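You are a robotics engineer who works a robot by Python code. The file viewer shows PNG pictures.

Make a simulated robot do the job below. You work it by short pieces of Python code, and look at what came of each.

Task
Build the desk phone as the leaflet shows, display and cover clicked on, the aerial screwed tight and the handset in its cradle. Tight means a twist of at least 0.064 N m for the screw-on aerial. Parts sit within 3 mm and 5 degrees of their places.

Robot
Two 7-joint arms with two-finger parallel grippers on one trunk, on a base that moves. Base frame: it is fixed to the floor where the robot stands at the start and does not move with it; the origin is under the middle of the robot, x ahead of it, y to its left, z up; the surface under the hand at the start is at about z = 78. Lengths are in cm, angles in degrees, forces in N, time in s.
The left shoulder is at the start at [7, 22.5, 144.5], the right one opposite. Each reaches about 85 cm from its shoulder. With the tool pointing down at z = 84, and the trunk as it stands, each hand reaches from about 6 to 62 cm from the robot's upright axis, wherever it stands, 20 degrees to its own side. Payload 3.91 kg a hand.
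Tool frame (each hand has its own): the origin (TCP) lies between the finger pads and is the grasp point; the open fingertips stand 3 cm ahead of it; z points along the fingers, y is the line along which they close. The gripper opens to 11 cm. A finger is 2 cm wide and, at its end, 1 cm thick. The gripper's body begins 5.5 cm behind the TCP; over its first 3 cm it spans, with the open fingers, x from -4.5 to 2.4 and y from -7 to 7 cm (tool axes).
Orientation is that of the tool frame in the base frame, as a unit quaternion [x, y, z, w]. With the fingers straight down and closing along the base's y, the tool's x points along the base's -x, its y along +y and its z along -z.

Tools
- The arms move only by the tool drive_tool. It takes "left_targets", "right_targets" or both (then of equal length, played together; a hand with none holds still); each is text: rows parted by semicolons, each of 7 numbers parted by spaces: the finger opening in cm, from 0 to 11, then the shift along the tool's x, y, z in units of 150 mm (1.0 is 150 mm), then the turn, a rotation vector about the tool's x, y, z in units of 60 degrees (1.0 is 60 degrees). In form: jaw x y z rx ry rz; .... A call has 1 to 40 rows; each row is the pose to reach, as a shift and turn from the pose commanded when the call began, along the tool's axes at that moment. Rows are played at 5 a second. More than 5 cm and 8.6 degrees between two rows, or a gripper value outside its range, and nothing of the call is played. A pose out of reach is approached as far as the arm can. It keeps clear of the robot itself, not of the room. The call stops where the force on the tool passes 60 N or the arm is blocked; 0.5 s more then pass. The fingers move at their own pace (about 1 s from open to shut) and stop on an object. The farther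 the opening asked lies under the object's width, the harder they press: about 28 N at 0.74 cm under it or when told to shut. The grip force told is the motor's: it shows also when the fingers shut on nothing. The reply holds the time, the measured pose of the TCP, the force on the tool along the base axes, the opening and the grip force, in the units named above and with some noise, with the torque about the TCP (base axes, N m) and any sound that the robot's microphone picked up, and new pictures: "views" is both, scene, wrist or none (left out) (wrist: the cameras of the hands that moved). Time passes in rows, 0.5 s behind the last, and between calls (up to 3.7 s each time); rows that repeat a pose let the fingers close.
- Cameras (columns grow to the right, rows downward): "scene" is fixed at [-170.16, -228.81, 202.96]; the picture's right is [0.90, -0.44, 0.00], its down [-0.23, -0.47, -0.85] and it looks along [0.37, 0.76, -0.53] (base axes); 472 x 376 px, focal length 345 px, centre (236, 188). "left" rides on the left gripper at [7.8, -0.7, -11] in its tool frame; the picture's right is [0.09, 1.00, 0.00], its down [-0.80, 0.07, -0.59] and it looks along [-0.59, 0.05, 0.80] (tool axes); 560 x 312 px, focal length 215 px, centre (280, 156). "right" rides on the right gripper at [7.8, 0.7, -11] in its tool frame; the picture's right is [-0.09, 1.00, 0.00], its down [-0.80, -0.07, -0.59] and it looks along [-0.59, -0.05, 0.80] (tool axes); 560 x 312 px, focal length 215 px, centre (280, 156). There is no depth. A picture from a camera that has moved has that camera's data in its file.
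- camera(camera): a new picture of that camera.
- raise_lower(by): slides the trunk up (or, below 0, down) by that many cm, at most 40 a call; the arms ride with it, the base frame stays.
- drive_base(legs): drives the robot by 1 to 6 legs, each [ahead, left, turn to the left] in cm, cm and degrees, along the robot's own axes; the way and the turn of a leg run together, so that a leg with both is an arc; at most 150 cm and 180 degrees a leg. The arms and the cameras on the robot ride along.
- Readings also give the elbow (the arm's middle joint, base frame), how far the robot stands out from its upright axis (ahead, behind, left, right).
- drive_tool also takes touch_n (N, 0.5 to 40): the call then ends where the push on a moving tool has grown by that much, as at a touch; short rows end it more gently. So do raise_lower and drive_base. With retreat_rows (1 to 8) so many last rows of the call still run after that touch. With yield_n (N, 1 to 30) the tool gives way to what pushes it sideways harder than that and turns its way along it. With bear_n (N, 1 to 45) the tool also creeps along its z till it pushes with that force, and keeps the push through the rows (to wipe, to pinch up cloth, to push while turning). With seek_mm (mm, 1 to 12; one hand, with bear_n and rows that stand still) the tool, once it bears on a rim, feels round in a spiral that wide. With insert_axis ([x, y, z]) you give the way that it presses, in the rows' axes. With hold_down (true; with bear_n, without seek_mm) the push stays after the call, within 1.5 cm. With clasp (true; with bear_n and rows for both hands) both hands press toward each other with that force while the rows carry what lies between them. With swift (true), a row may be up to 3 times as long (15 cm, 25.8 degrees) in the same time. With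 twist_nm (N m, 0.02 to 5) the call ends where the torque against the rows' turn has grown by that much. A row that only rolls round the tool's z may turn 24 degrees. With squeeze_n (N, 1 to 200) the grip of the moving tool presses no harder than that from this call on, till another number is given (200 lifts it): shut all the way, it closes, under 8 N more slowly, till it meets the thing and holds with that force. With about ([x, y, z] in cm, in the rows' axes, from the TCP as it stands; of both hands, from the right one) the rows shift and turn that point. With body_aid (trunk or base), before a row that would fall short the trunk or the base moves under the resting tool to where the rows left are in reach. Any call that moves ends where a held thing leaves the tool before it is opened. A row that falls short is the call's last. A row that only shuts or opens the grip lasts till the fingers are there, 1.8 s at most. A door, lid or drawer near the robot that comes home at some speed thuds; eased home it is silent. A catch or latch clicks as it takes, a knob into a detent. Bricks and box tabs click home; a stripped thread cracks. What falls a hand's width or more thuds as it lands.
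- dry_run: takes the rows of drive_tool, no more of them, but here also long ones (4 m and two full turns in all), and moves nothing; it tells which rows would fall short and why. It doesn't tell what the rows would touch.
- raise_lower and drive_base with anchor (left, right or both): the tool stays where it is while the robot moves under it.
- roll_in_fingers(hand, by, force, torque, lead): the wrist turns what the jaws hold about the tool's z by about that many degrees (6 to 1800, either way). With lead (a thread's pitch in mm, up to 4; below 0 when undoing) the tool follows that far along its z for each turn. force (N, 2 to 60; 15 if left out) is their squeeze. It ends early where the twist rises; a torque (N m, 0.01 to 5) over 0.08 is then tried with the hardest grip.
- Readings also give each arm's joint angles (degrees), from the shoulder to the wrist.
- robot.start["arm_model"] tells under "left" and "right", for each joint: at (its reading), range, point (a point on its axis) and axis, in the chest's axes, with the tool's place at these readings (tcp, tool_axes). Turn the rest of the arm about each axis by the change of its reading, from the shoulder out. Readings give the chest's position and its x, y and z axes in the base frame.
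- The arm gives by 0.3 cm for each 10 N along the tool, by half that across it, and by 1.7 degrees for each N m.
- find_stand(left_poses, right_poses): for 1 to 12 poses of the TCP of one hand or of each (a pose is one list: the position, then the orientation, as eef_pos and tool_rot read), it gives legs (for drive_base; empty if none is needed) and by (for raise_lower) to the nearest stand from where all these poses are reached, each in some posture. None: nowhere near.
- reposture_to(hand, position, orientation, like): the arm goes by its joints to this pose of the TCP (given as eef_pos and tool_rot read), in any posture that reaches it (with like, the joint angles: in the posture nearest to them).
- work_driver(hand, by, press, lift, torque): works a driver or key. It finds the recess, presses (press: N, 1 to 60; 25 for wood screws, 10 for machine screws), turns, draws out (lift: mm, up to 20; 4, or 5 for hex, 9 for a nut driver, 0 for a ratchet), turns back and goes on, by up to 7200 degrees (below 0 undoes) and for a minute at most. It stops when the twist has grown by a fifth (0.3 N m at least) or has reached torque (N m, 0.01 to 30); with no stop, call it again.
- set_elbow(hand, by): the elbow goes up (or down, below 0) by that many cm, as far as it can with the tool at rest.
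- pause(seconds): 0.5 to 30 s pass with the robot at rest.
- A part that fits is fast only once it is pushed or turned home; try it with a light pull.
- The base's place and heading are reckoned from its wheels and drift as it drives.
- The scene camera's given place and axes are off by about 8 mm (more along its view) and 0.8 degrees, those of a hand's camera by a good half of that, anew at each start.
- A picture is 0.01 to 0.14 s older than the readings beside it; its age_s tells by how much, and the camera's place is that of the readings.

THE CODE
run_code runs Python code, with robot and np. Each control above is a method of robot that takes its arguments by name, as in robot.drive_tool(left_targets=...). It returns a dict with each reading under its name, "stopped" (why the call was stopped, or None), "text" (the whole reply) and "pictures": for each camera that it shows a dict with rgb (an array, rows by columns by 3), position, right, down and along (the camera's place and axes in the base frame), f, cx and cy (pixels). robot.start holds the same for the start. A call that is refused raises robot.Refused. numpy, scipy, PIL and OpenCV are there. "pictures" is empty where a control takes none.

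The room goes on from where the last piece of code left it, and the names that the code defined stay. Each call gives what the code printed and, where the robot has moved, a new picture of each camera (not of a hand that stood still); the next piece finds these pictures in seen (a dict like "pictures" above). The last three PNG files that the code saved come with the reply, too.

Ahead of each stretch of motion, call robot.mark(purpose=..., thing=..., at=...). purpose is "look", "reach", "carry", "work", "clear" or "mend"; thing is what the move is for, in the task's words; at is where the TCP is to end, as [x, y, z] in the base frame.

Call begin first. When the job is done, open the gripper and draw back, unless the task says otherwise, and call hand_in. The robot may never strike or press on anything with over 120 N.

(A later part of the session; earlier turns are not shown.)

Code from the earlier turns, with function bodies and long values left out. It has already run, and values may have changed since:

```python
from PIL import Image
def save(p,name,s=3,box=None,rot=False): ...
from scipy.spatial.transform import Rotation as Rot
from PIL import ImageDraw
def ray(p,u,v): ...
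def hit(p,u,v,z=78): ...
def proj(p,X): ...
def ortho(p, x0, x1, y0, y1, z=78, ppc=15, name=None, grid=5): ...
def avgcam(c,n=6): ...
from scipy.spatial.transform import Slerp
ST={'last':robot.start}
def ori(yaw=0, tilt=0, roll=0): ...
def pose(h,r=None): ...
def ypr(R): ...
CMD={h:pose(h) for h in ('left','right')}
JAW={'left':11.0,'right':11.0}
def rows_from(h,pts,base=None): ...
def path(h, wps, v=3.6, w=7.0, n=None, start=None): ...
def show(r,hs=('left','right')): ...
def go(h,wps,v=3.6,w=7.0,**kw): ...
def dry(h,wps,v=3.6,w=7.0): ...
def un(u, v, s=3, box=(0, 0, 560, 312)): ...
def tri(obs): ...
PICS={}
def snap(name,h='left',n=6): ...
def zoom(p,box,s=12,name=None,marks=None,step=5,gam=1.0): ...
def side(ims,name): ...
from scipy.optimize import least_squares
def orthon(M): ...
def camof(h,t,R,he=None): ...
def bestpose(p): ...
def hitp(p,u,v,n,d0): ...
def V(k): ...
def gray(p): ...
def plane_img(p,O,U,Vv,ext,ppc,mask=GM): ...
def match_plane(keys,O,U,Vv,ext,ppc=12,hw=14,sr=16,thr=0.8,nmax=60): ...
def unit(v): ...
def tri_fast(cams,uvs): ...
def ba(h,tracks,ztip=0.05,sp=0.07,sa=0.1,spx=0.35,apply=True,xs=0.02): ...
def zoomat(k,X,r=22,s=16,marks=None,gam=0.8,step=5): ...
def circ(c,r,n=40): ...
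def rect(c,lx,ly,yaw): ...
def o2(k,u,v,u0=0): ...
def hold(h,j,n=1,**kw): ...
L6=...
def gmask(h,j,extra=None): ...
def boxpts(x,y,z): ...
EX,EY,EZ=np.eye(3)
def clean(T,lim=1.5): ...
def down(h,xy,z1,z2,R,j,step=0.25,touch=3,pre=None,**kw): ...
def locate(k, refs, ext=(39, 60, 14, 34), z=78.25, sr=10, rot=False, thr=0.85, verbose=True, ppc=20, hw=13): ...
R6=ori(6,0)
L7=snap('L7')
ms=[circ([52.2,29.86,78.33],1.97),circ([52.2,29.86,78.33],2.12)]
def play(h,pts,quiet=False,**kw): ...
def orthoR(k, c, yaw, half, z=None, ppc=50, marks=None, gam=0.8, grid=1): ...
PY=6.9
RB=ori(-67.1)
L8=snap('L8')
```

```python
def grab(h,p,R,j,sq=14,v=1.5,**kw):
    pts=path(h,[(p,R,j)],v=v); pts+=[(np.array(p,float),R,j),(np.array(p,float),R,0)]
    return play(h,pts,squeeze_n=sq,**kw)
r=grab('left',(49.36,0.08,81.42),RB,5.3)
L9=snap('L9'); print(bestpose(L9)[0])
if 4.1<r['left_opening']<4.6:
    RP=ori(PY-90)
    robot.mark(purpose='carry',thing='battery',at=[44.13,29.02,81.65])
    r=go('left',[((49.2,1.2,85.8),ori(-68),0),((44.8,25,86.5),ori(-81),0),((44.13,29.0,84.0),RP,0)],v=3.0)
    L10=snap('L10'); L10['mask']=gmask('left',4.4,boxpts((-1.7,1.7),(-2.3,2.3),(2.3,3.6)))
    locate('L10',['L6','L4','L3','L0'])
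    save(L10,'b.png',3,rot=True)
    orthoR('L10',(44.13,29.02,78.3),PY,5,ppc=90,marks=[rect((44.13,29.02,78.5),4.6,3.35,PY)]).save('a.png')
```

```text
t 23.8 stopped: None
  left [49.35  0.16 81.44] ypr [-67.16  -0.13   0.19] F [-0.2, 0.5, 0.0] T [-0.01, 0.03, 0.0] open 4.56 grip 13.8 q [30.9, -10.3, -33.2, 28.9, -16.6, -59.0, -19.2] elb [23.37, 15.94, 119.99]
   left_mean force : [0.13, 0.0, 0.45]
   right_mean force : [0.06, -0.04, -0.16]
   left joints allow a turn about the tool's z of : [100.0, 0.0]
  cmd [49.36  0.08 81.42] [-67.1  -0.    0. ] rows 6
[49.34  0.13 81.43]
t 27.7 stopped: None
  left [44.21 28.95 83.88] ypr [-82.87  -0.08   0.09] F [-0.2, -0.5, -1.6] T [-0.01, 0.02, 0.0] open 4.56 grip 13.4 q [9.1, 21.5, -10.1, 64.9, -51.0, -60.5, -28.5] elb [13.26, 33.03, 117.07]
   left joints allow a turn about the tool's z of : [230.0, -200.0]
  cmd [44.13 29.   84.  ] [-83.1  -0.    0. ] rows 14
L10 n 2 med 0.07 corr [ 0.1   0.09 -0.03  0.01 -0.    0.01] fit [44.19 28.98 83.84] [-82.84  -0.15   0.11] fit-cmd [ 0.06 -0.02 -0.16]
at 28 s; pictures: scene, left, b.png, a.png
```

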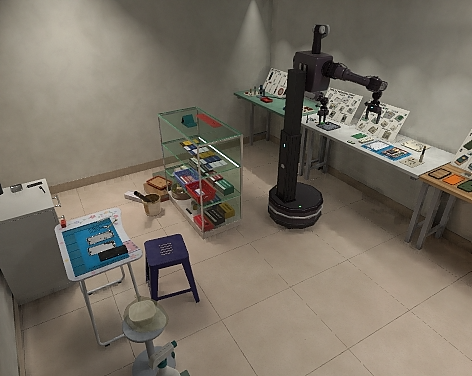

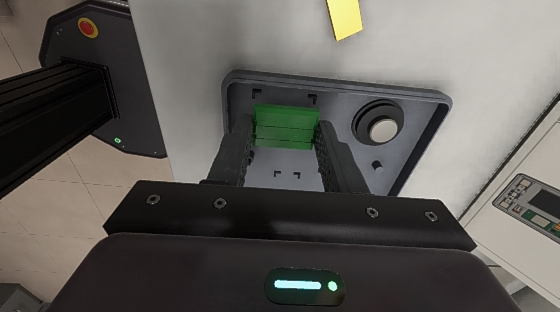

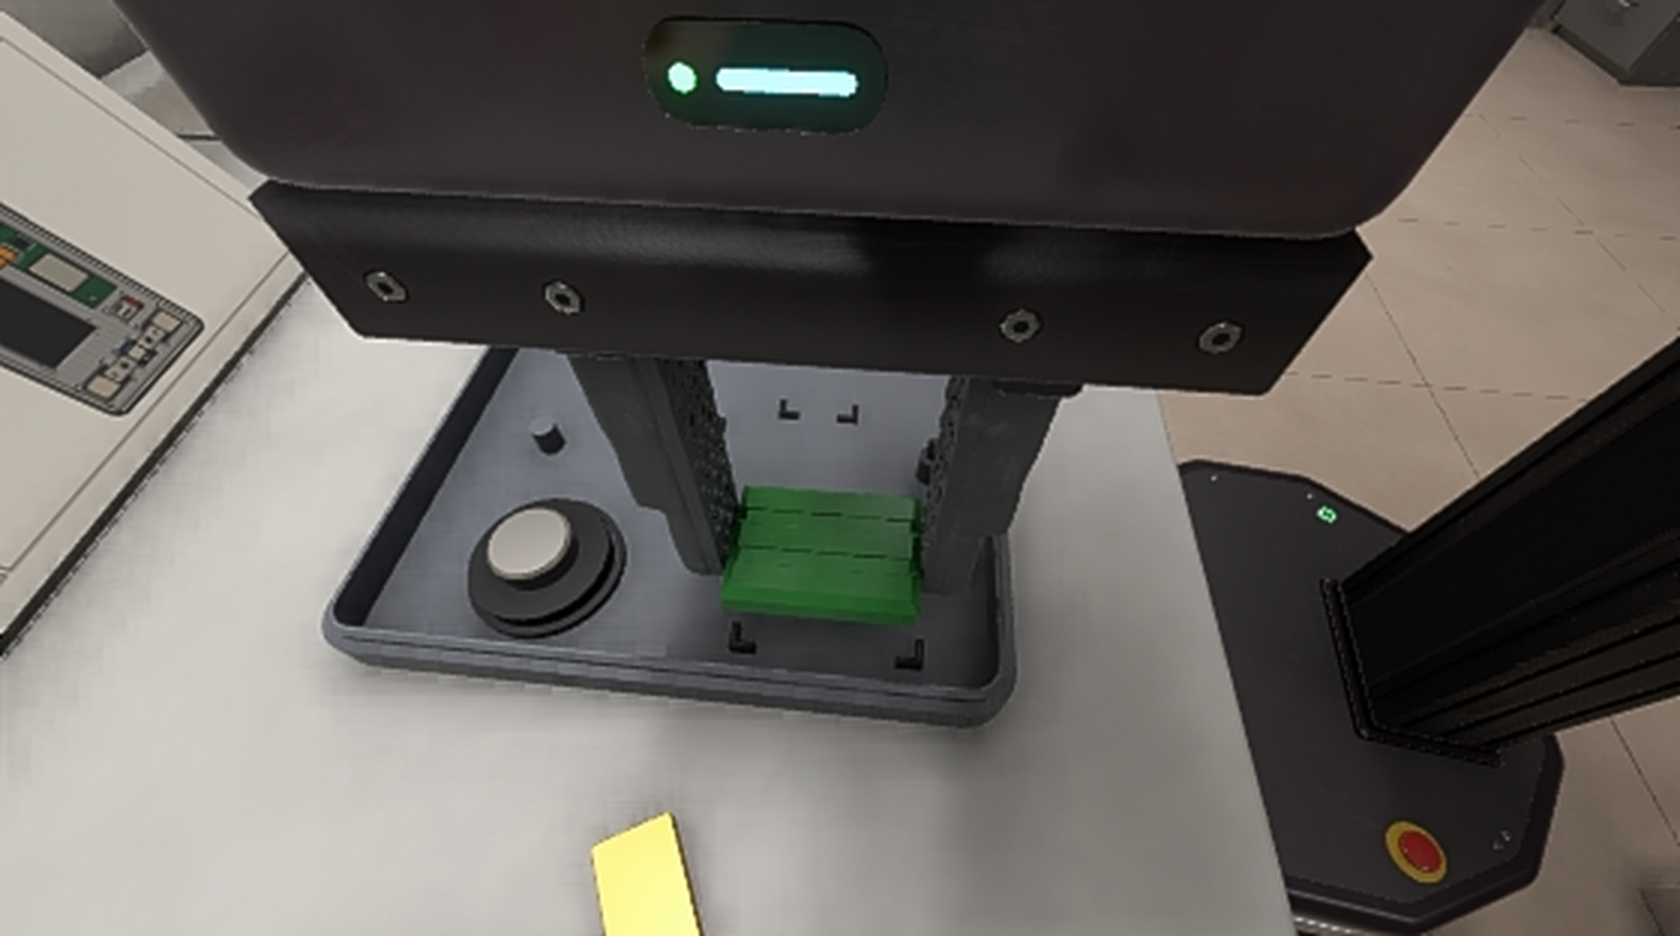

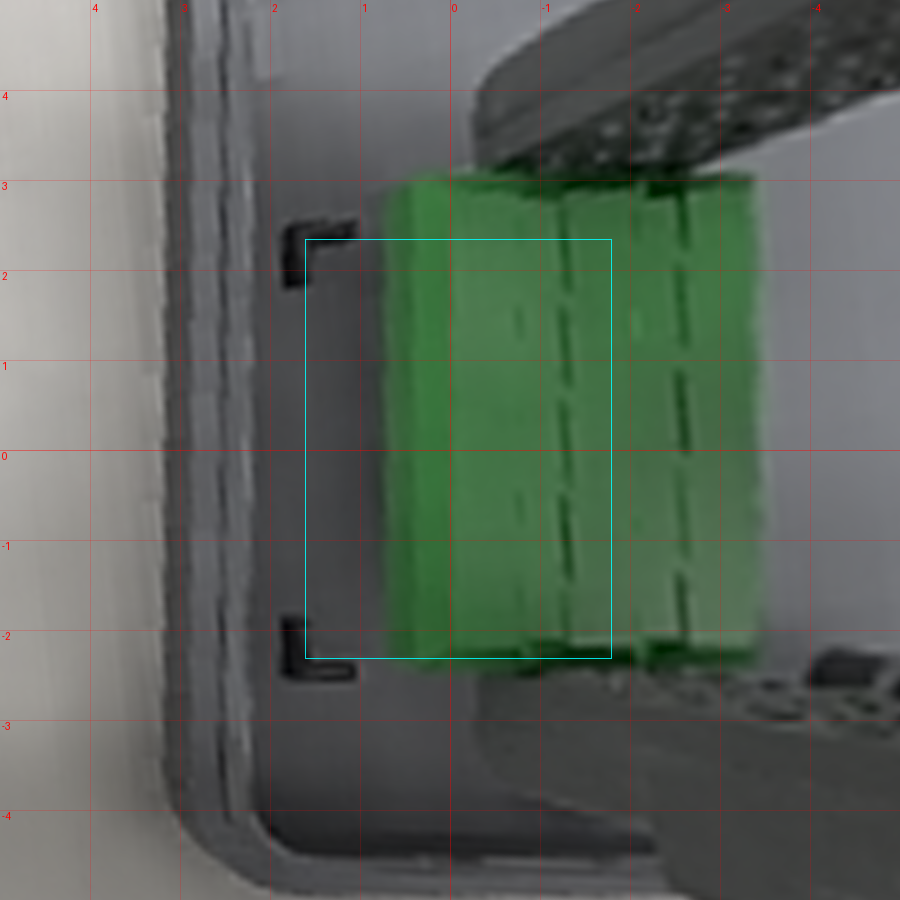

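```python
t,R=L10['fit']
zb=t[2]-(81.43-77.9)
side([orthoR('L10',(t[0],t[1],zb+0.55),ypr(R)[0]+90,3.5,ppc=100,marks=[rect((t[0],t[1],z),4.4,3.15,ypr(R)[0]+90) for z in (zb,zb+1.05)]),
      orthoR('L8',(49.37,0.15,78.45),22.9,3.5,ppc=100,marks=[rect((49.37,0.15,z),4.4,3.15,22.9) for z in (77.9,78.95)])],'a.png')
side([orthoR(k,(45.9,37.7,78.3),36,3.5,ppc=56) for k in ('L6','L7','L3','L0')],'b.png')
```

```text
at 28 s; pictures: a.png, b.png
```

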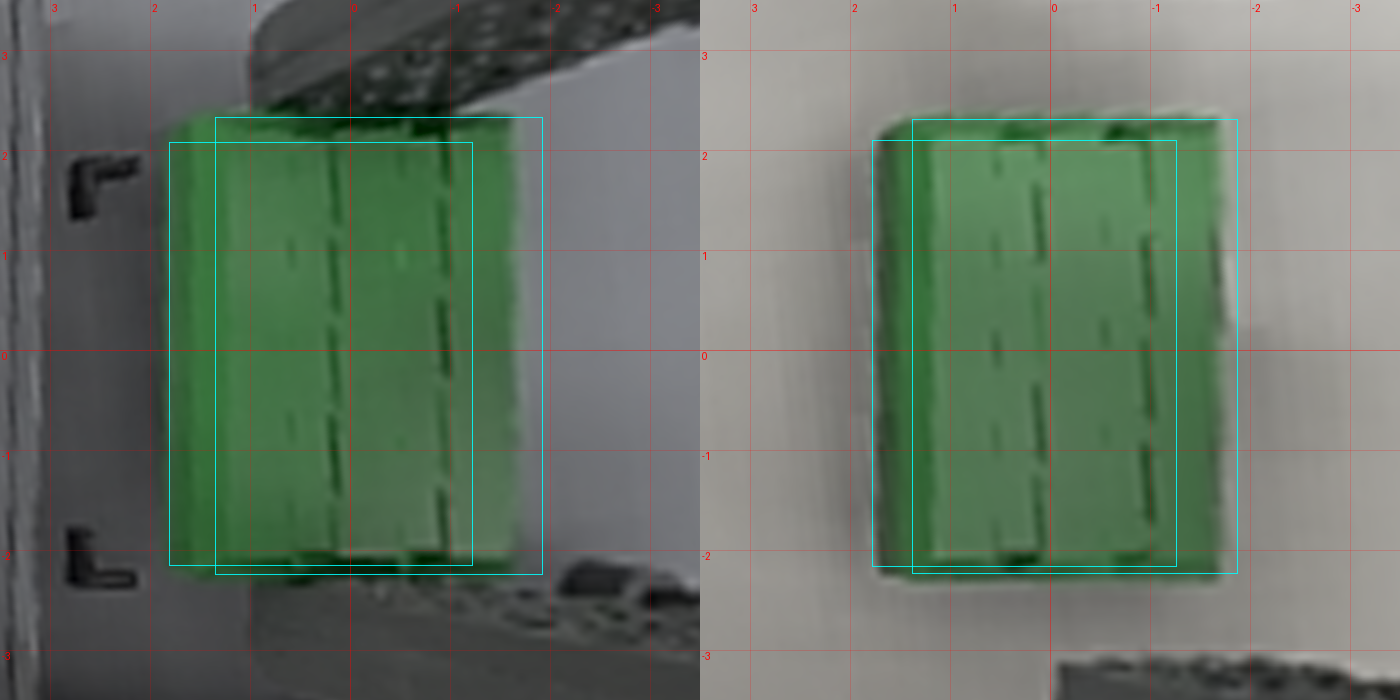

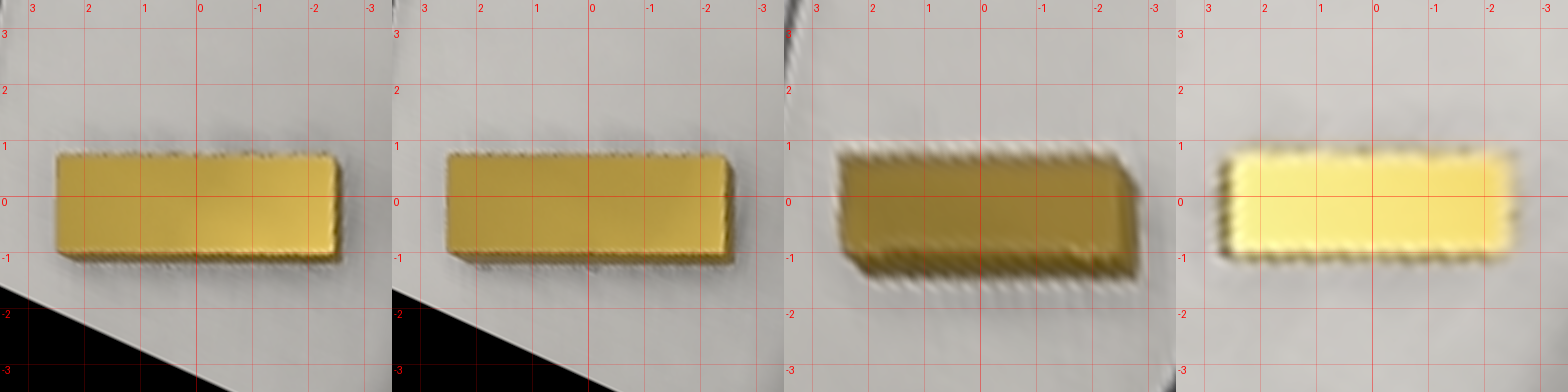

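```python
RP=ori(-83.6)
r=down('left',(44.09,28.96),82.3,81.2,RP,0,step=0.18,pre=[((44.09,28.96,83.1),RP,0)])
L11=snap('L11'); L11['mask']=L10['mask']; print(bestpose(L11)[0]); locate('L11',['L10','L6','L4','L3','L0'])
orthoR('L11',(44.13,29.02,78.3),PY,5,ppc=90,marks=[rect((44.13,29.02,78.5),4.6,3.35,PY)],gam=0.6).save('a.png')
```

```text
t 29.7 stopped: stopped in row 6 (left hand): the force on the tool changed by as much as was asked; the commanded pose now lies on the row's line, as far along as the tool got
  left [44.22 28.99 81.96] ypr [-83.27  -0.16   0.01] F [0.1, 0.1, -0.5] T [0.01, 0.01, -0.01] open 4.56 grip 13.6 q [10.7, 21.7, -13.4, 60.3, -46.6, -57.2, -31.5] elb [14.21, 33.03, 117.01]
   left joints allow a turn about the tool's z of : [230.0, -190.0]
   stopped in row 6 (left hand) : the force on the tool changed by as much as was asked; the commanded pose now lies on the row's line, as far along as the tool got
  cmd [44.09 28.96 81.96] [-83.6  -0.    0. ] rows 8
[44.17 28.95 81.95]
L11 n 1 med 2.99 corr [-0.11  0.01 -0.01  0.    0.    0.  ] fit [44.06 28.96 81.95] [-83.31  -0.23   0.04] fit-cmd [-0.03 -0.   -0.01]
at 30 s; pictures: scene, left, a.png
```

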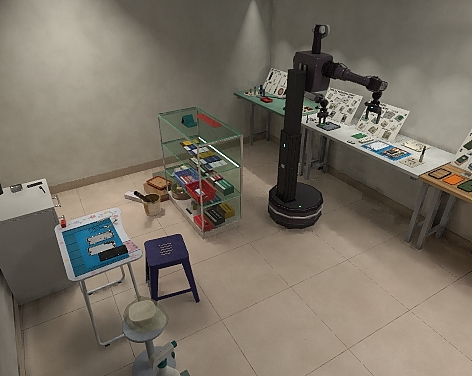

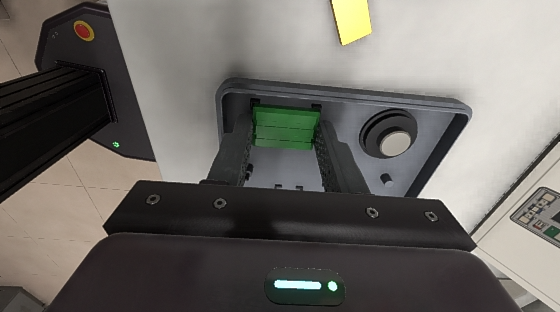

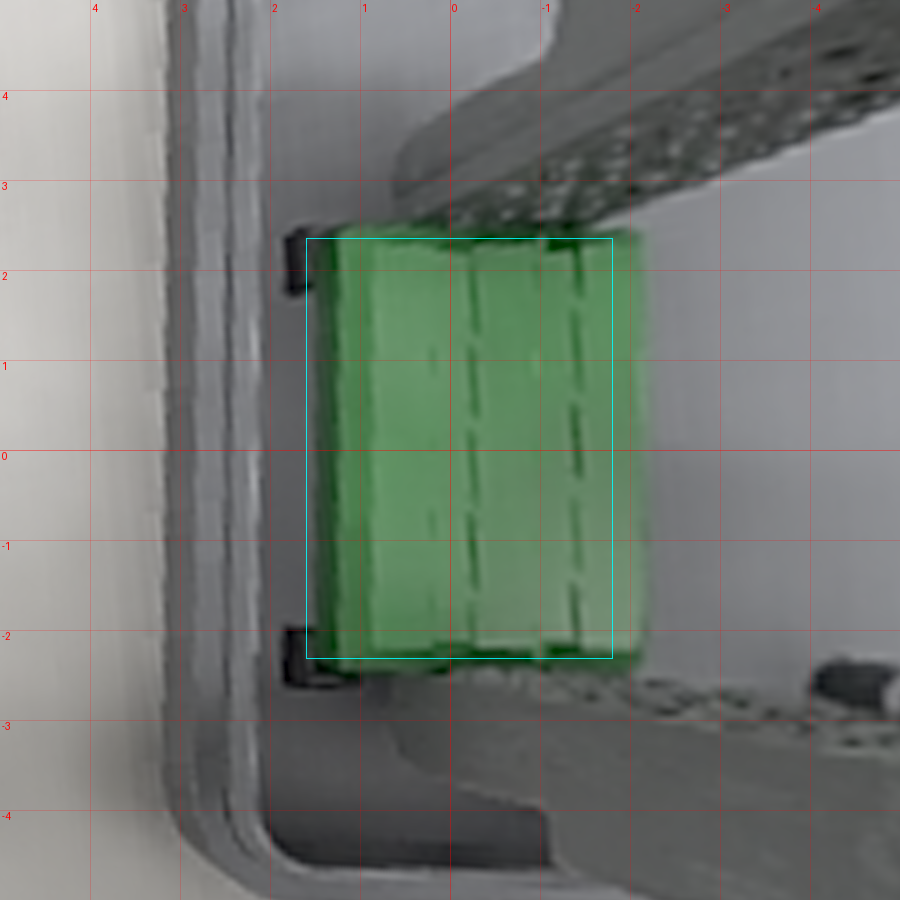

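```python
L11['fit']=(np.array([44.16,28.99,81.95]),L11['fit'][1])
a=zoom(L11,(240,90,335,130),17,gam=0.45); b=zoom(L10,(240,82,335,122),17,gam=0.45)
def stack(ims,name):
    W=max(i.width for i in ims);H=sum(i.height for i in ims); o=Image.new('RGB',(W,H)); y=0
    for i in ims: o.paste(i,(0,y)); y+=i.height
    o.save(name)
stack([a,b],'a.png')
side([orthoR(k,(44.13,29.02,78.42),PY,(3,2.6),ppc=75,gam=0.5,marks=[rect((44.13,29.02,78.42),4.7,3.35,PY)]) for k in ('L11','L10','L6','L0')],'b.png')
```

```text
at 30 s; pictures: a.png, b.png
```

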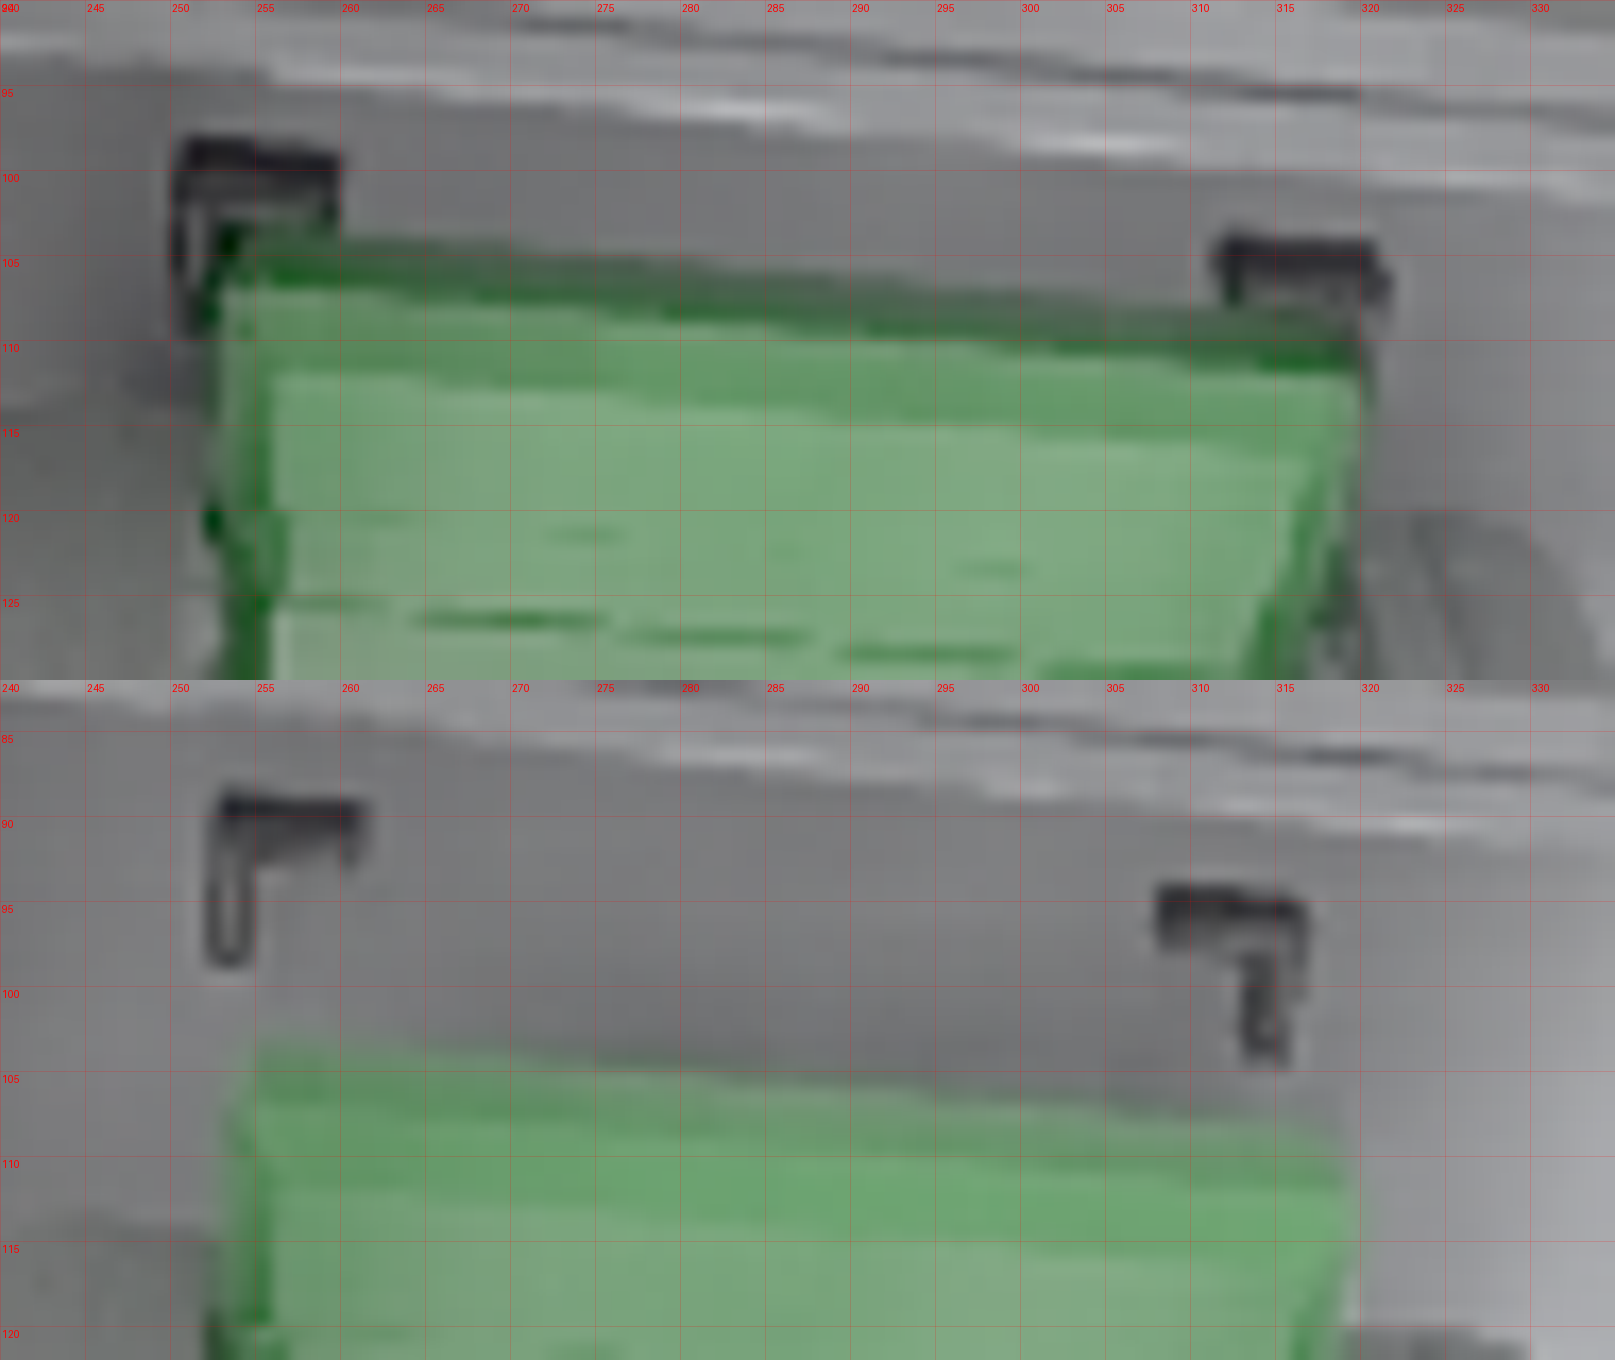

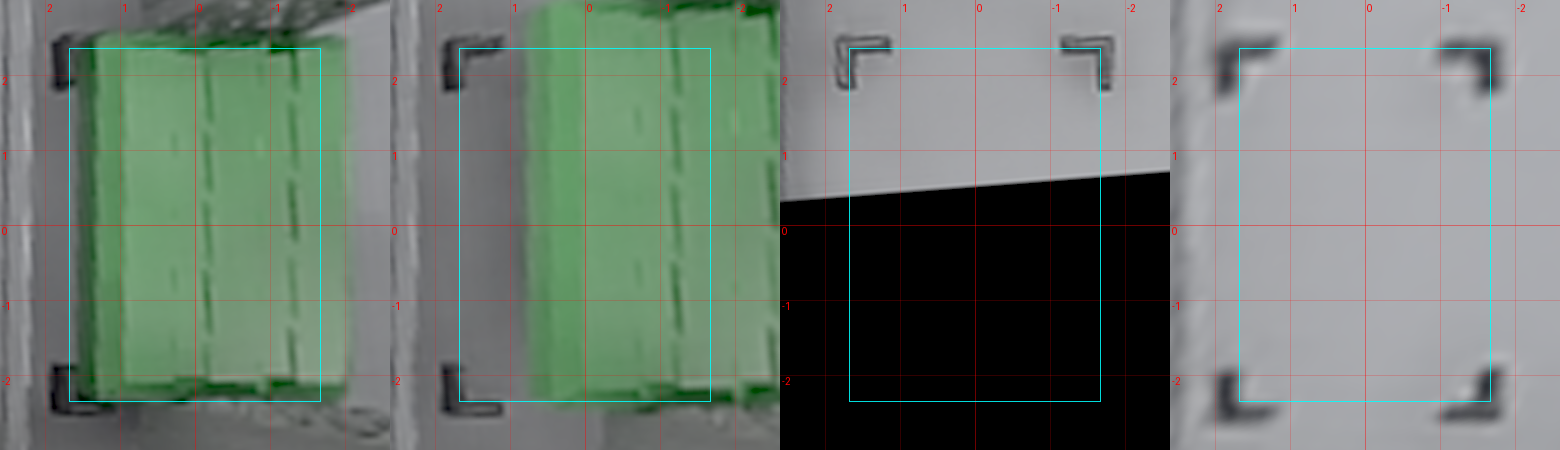

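```python
r=down('left',(43.98,28.91),82.0,81.25,RP,0,step=0.15,pre=[((43.98,28.91,82.03),RP,0)])
L12=snap('L12'); L12['mask']=L10['mask']; print(bestpose(L12)[0])
zoom(L12,(240,90,335,155),15,gam=0.45).save('a.png')
```

```text
t 31.4 stopped: stopped in row 6 (left hand): the force on the tool changed by as much as was asked; the commanded pose now lies on the row's line, as far along as the tool got
  left [44.19 28.98 81.81] ypr [-83.27  -0.16   0.01] F [-0.3, -1.0, -0.1] T [0.02, -0.03, -0.01] open 4.56 grip 13.5 q [10.6, 21.7, -13.8, 60.1, -46.2, -56.9, -31.6] elb [14.21, 33.03, 117.01]
   left joints allow a turn about the tool's z of : [230.0, -190.0]
   stopped in row 6 (left hand) : the force on the tool changed by as much as was asked; the commanded pose now lies on the row's line, as far along as the tool got
  cmd [44.09 28.96 81.96] [-83.6  -0.    0. ] rows 7
[44.07 28.87 81.81]
at 31 s; pictures: scene, a.png
```

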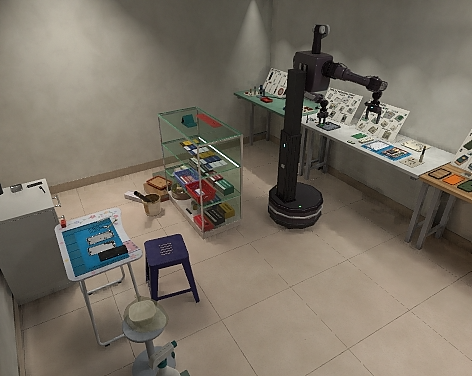

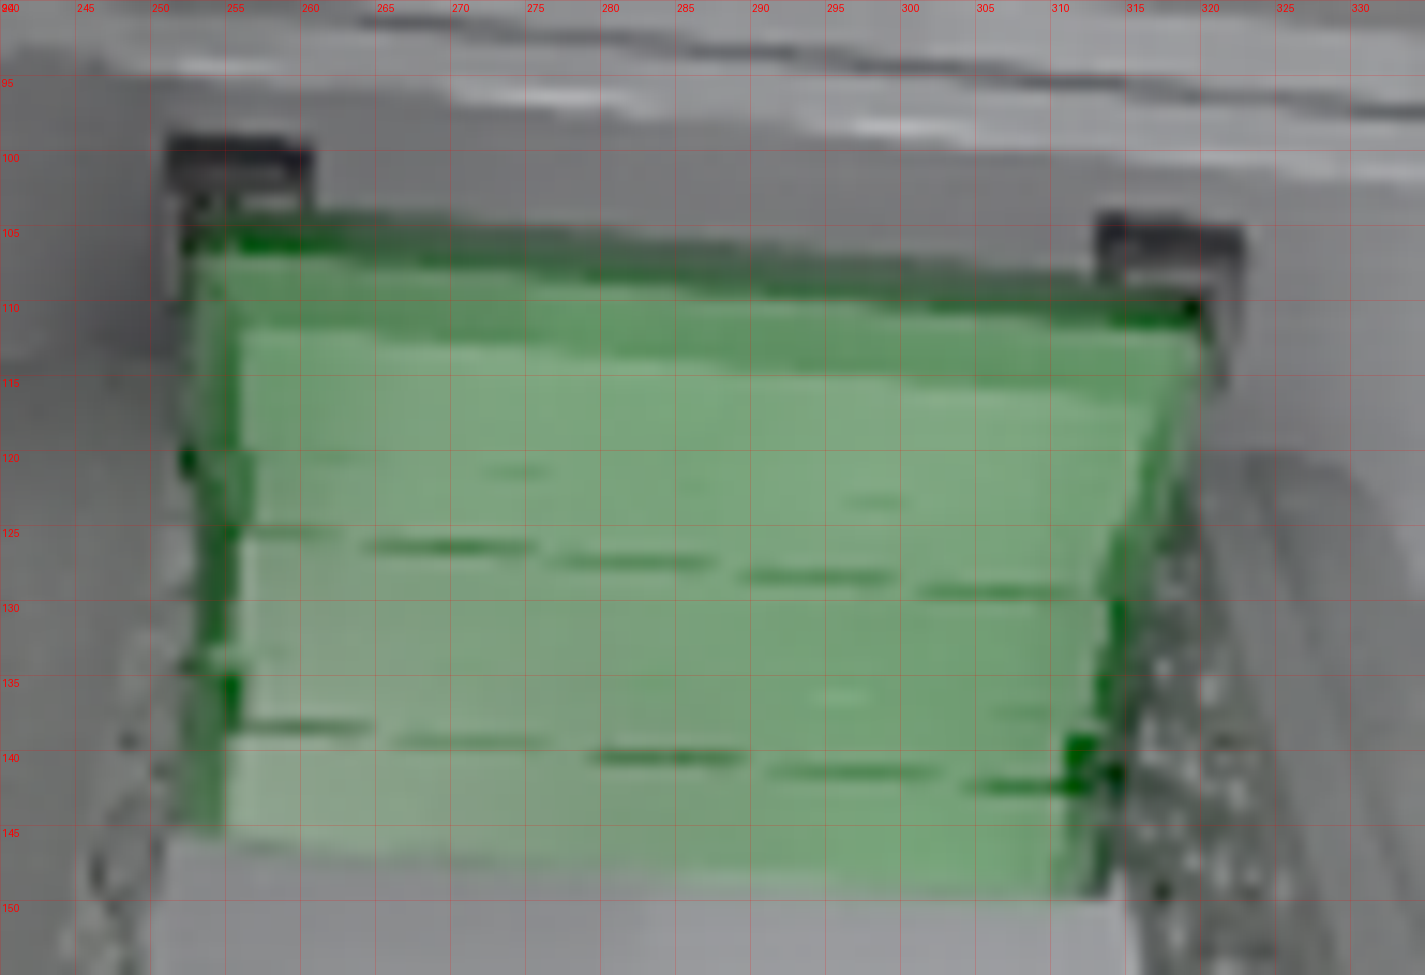

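```python
import re
def play(h,pts,quiet=False,**kw):
    p0,R0=CMD[h]
    r=robot.drive_tool(**{h+'_targets':rows_from(h,pts)},**kw)
    ST['last']=r
    if any(k in kw for k in ('bear_n','yield_n')):
        CMD[h]=(pose(h,r)[0],pts[-1][1] if not r['stopped'] else pose(h,r)[1])
    elif r['stopped']:
        m,Rm=pose(h,r); best=None; Q=[(p0,R0)]+[(np.array(a[0],float),a[1]) for a in pts]
        g=re.search(r'row (\d+)',r['stopped']); n=int(g.group(1)) if g else len(pts)
        Q=Q[max(0,n-4):n+1]
        for (a,Ra),(b,Rb) in zip(Q[:-1],Q[1:]):
            s=np.clip((m-a)@(b-a)/max((b-a)@(b-a),1e-9),0,1); q=a+s*(b-a); d=np.linalg.norm(q-m)
            if best is None or d<best[0]: best=(d,q,Slerp([0,1],Rot.concatenate([Ra,Rb]))(s))
        CMD[h]=(best[1],best[2] if np.degrees((best[2].inv()*Rm).magnitude())<1 else Rm)
    else: CMD[h]=(np.array(pts[-1][0],float),pts[-1][1])
    JAW[h]=pts[-1][2]
    if not quiet: show(r,(h,)); print('  cmd',np.round(CMD[h][0],2),ypr(CMD[h][1]),'rows',len(pts))
    return r
CMD['left']=(np.array([43.98,28.91,81.81]),RP)
r=play('left',[((43.98,28.91,z),RP,0) for z in (81.68,81.55,81.5,81.5)])
L13=snap('L13'); L13['mask']=L10['mask']; print(bestpose(L13)[0])
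zoom(L13,(240,90,335,155),15,gam=0.45).save('a.png')
```

```text
t 32.2 stopped: None
  left [44.21 28.99 81.8 ] ypr [-83.27  -0.16   0.01] F [-1.2, -0.8, 7.7] T [0.03, 0.07, 0.0] open 4.56 grip 13.8 q [10.9, 21.7, -13.9, 59.7, -46.0, -56.8, -31.7] elb [14.01, 33.12, 117.35]
   left joints allow a turn about the tool's z of : [230.0, -190.0]
  cmd [43.98 28.91 81.5 ] [-83.6  -0.    0. ] rows 4
[44.08 28.88 81.8 ]
at 32 s; pictures: scene, a.png
```

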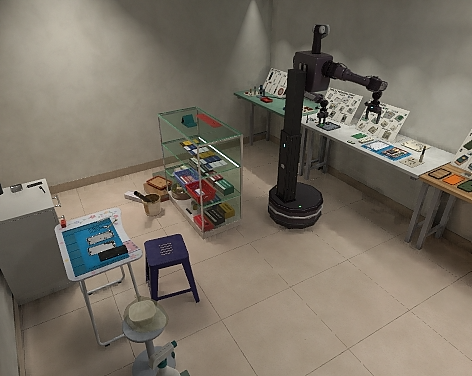

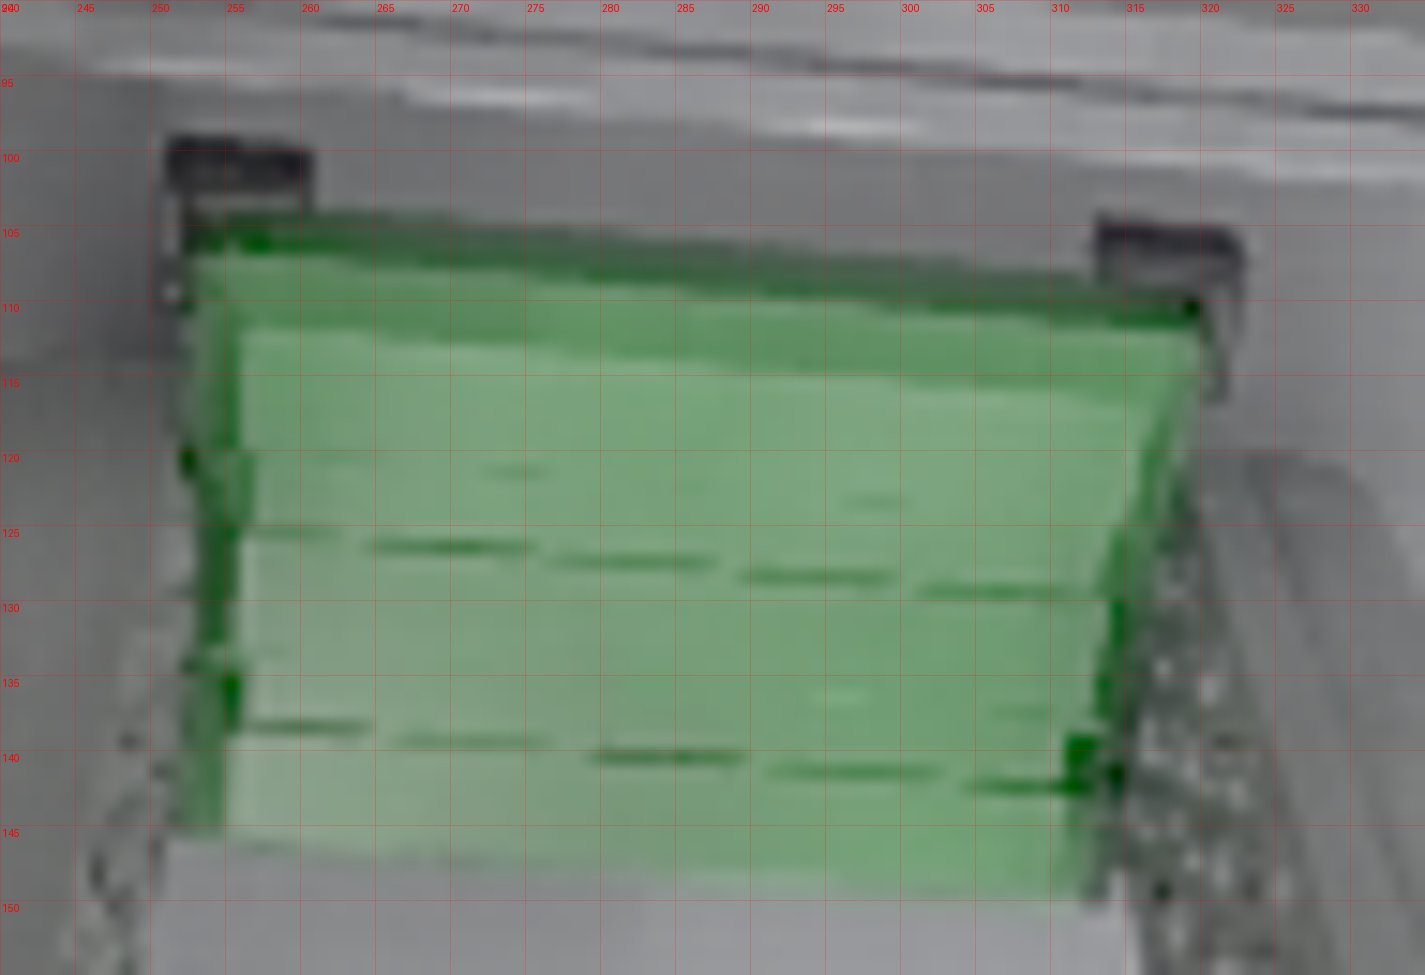

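```python
robot.mark(purpose='clear',thing='battery',at=[44.0,28.9,85])
r=play('left',[((44.0,28.91,81.8),RP,0),((44.0,28.91,81.8),RP,5.2)],quiet=True)
robot.mark(purpose='reach',thing='brass plate',at=[45.78,37.66,81.0])
RG=ori(-54)
r=go('left',[((44.0,29.0,84.8),RP,5.2),((45.2,35,85.5),ori(-62),4),((45.72,37.66,83.5),RG,3.4)],v=2.5)
L14=snap('L14'); L14['mask']=gmask('left',3.4); print(bestpose(L14)[0])
side([orthoR('L14',(45.78,37.66,78.3),36,4,ppc=90,marks=[rect((45.78,37.66,78.3),1.75,4.95,36)]),orthoR('L14',(44.13,29.02,78.42),PY,4,ppc=90,gam=0.6,marks=[rect((44.13,29.02,z),4.56,3.2,PY) for z in(78.1,79.15)])],'a.png')
save(L14,'b.png',3,rot=True)
```

```text
t 35.3 stopped: None
  left [45.79 37.86 83.6 ] ypr [-53.75   0.1    0.05] F [1.0, -0.6, 0.5] T [-0.01, 0.04, 0.01] open 3.49 grip 0.1 q [12.9, 22.5, 1.6, 53.9, -46.5, -59.6, -18.3] elb [15.12, 34.03, 118.37]
   left joints allow a turn about the tool's z of : [250.0, -360.0]
  cmd [45.72 37.66 83.5 ] [-54.  -0.   0.] rows 8
[45.73 37.81 83.6 ]
at 35 s; pictures: scene, left, a.png, b.png
```

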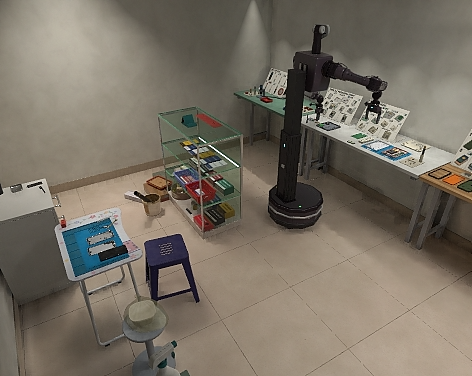

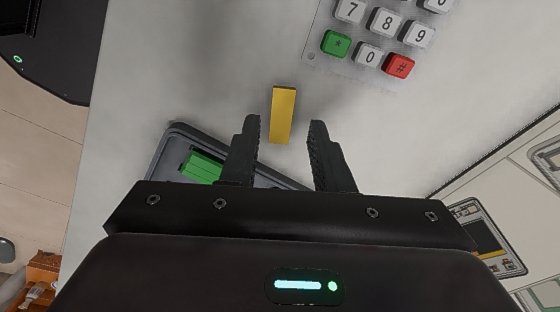

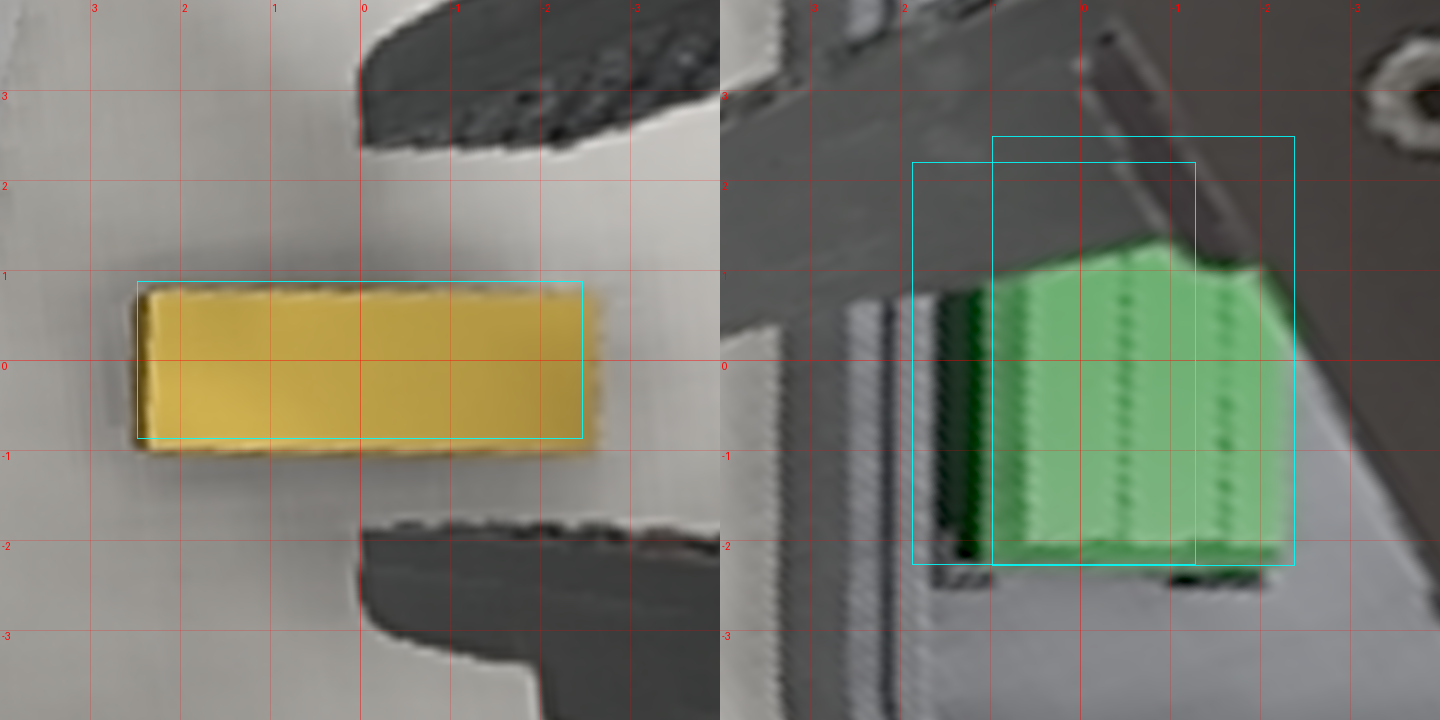

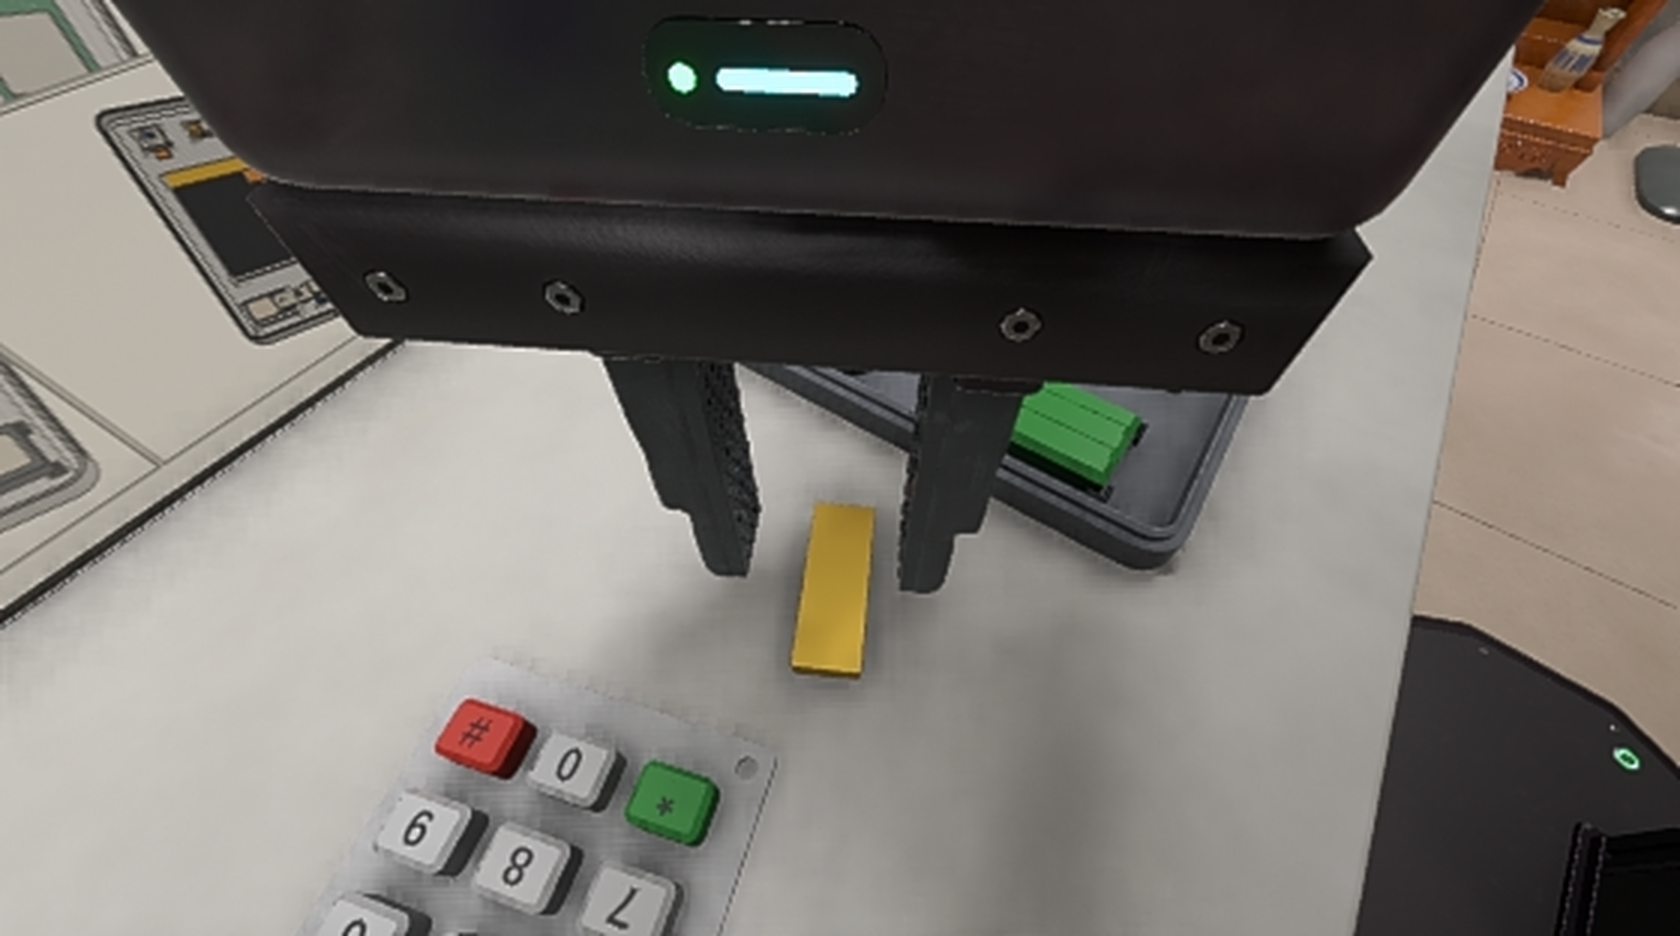

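```python
r=down('left',(45.76,37.40),81.5,80.5,RG,3.2,step=0.2,touch=2.5,pre=[((45.76,37.42,82.5),RG,3.2)])
zt=r['left_eef_pos'][2]
if r['stopped']:
    p=CMD['left'][0]+[0,0,0.12]
    r=play('left',[(p,RG,3.2),(p,RG,0)],squeeze_n=14)
    L15=snap('L15'); print(bestpose(L15)[0])
    if 1.5<r['left_opening']<2:
        RP=ori(PY-90.3)
        robot.mark(purpose='carry',thing='brass plate',at=[50.43,21.65,81.3])
        r=go('left',[((45.9,37,85),ori(-55),0),((49.9,23.5,85.3),ori(-80),0),((50.33,21.6,83.2),RP,0)],v=3.0)
        L16=snap('L16'); L16['mask']=gmask('left',1.8,boxpts((-2.6,2.6),(-1,1),(2.5,3.3))); print(bestpose(L16)[0])
        locate('L16',['L6','L4','L3','L0'])
        save(L16,'b.png',3,rot=True)
        t,R=L16['fit']
        side([orthoR('L16',(50.43,21.65,78.3),PY,4,ppc=90,marks=[rect((50.43,21.65,78.3),1.9,5.1,PY)]),orthoR('L16',t-[0,0,2.65],ypr(R)[0]+90,4,ppc=90,marks=[rect(t-[0,0,2.65],1.8,4.98,ypr(R)[0]+90)])],'a.png')
```

```text
t 37.5 stopped: stopped in row 7 (left hand): the force on the tool changed by as much as was asked; the commanded pose now lies on the row's line, as far along as the tool got
  left [45.91 37.56 80.99] ypr [-53.75  -0.     0.  ] F [0.1, 0.8, 0.5] T [-0.01, 0.03, 0.0] open 3.17 grip 0.0 q [15.3, 22.1, -2.3, 47.2, -41.0, -55.3, -21.8] elb [16.32, 33.7, 118.18]
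   left joints allow a turn about the tool's z of : [250.0, -360.0]
   stopped in row 7 (left hand) : the force on the tool changed by as much as was asked; the commanded pose now lies on the row's line, as far along as the tool got
  cmd [45.76 37.4  80.99] [-54.  -0.   0.] rows 7
t 38.8 stopped: None
  left [45.87 37.41 81.09] ypr [-53.85  -0.2   -0.1 ] F [-0.4, 0.6, 0.9] T [0.0, 0.05, -0.02] open 1.75 grip 12.1 q [15.2, 22.0, -2.3, 47.3, -41.2, -55.7, -21.6] elb [16.49, 33.79, 117.94]
   left joints allow a turn about the tool's z of : [250.0, -360.0]
  cmd [45.76 37.4  81.11] [-54.  -0.   0.] rows 2
[45.79 37.41 81.05]
t 41.7 stopped: None
  left [50.35 21.55 83.28] ypr [-83.35  -0.09  -0.24] F [-0.2, 0.4, -0.4] T [-0.02, 0.0, -0.03] open 1.75 grip 11.9 q [23.3, 13.9, -20.6, 48.9, -43.1, -59.7, -29.8] elb [20.24, 29.16, 118.35]
   left joints allow a turn about the tool's z of : [230.0, -170.0]
  cmd [50.33 21.6  83.2 ] [-83.4  -0.    0. ] rows 9
[50.23 21.53 83.3 ]
L16 n 7 med 0.29 corr [ 0.05  0.22 -0.02  0.01  0.01  0.04] fit [50.27 21.75 83.28] [-83.32  -0.17  -0.17] fit-cmd [-0.06  0.15  0.08]
at 42 s; pictures: scene, left, b.png, a.png
```

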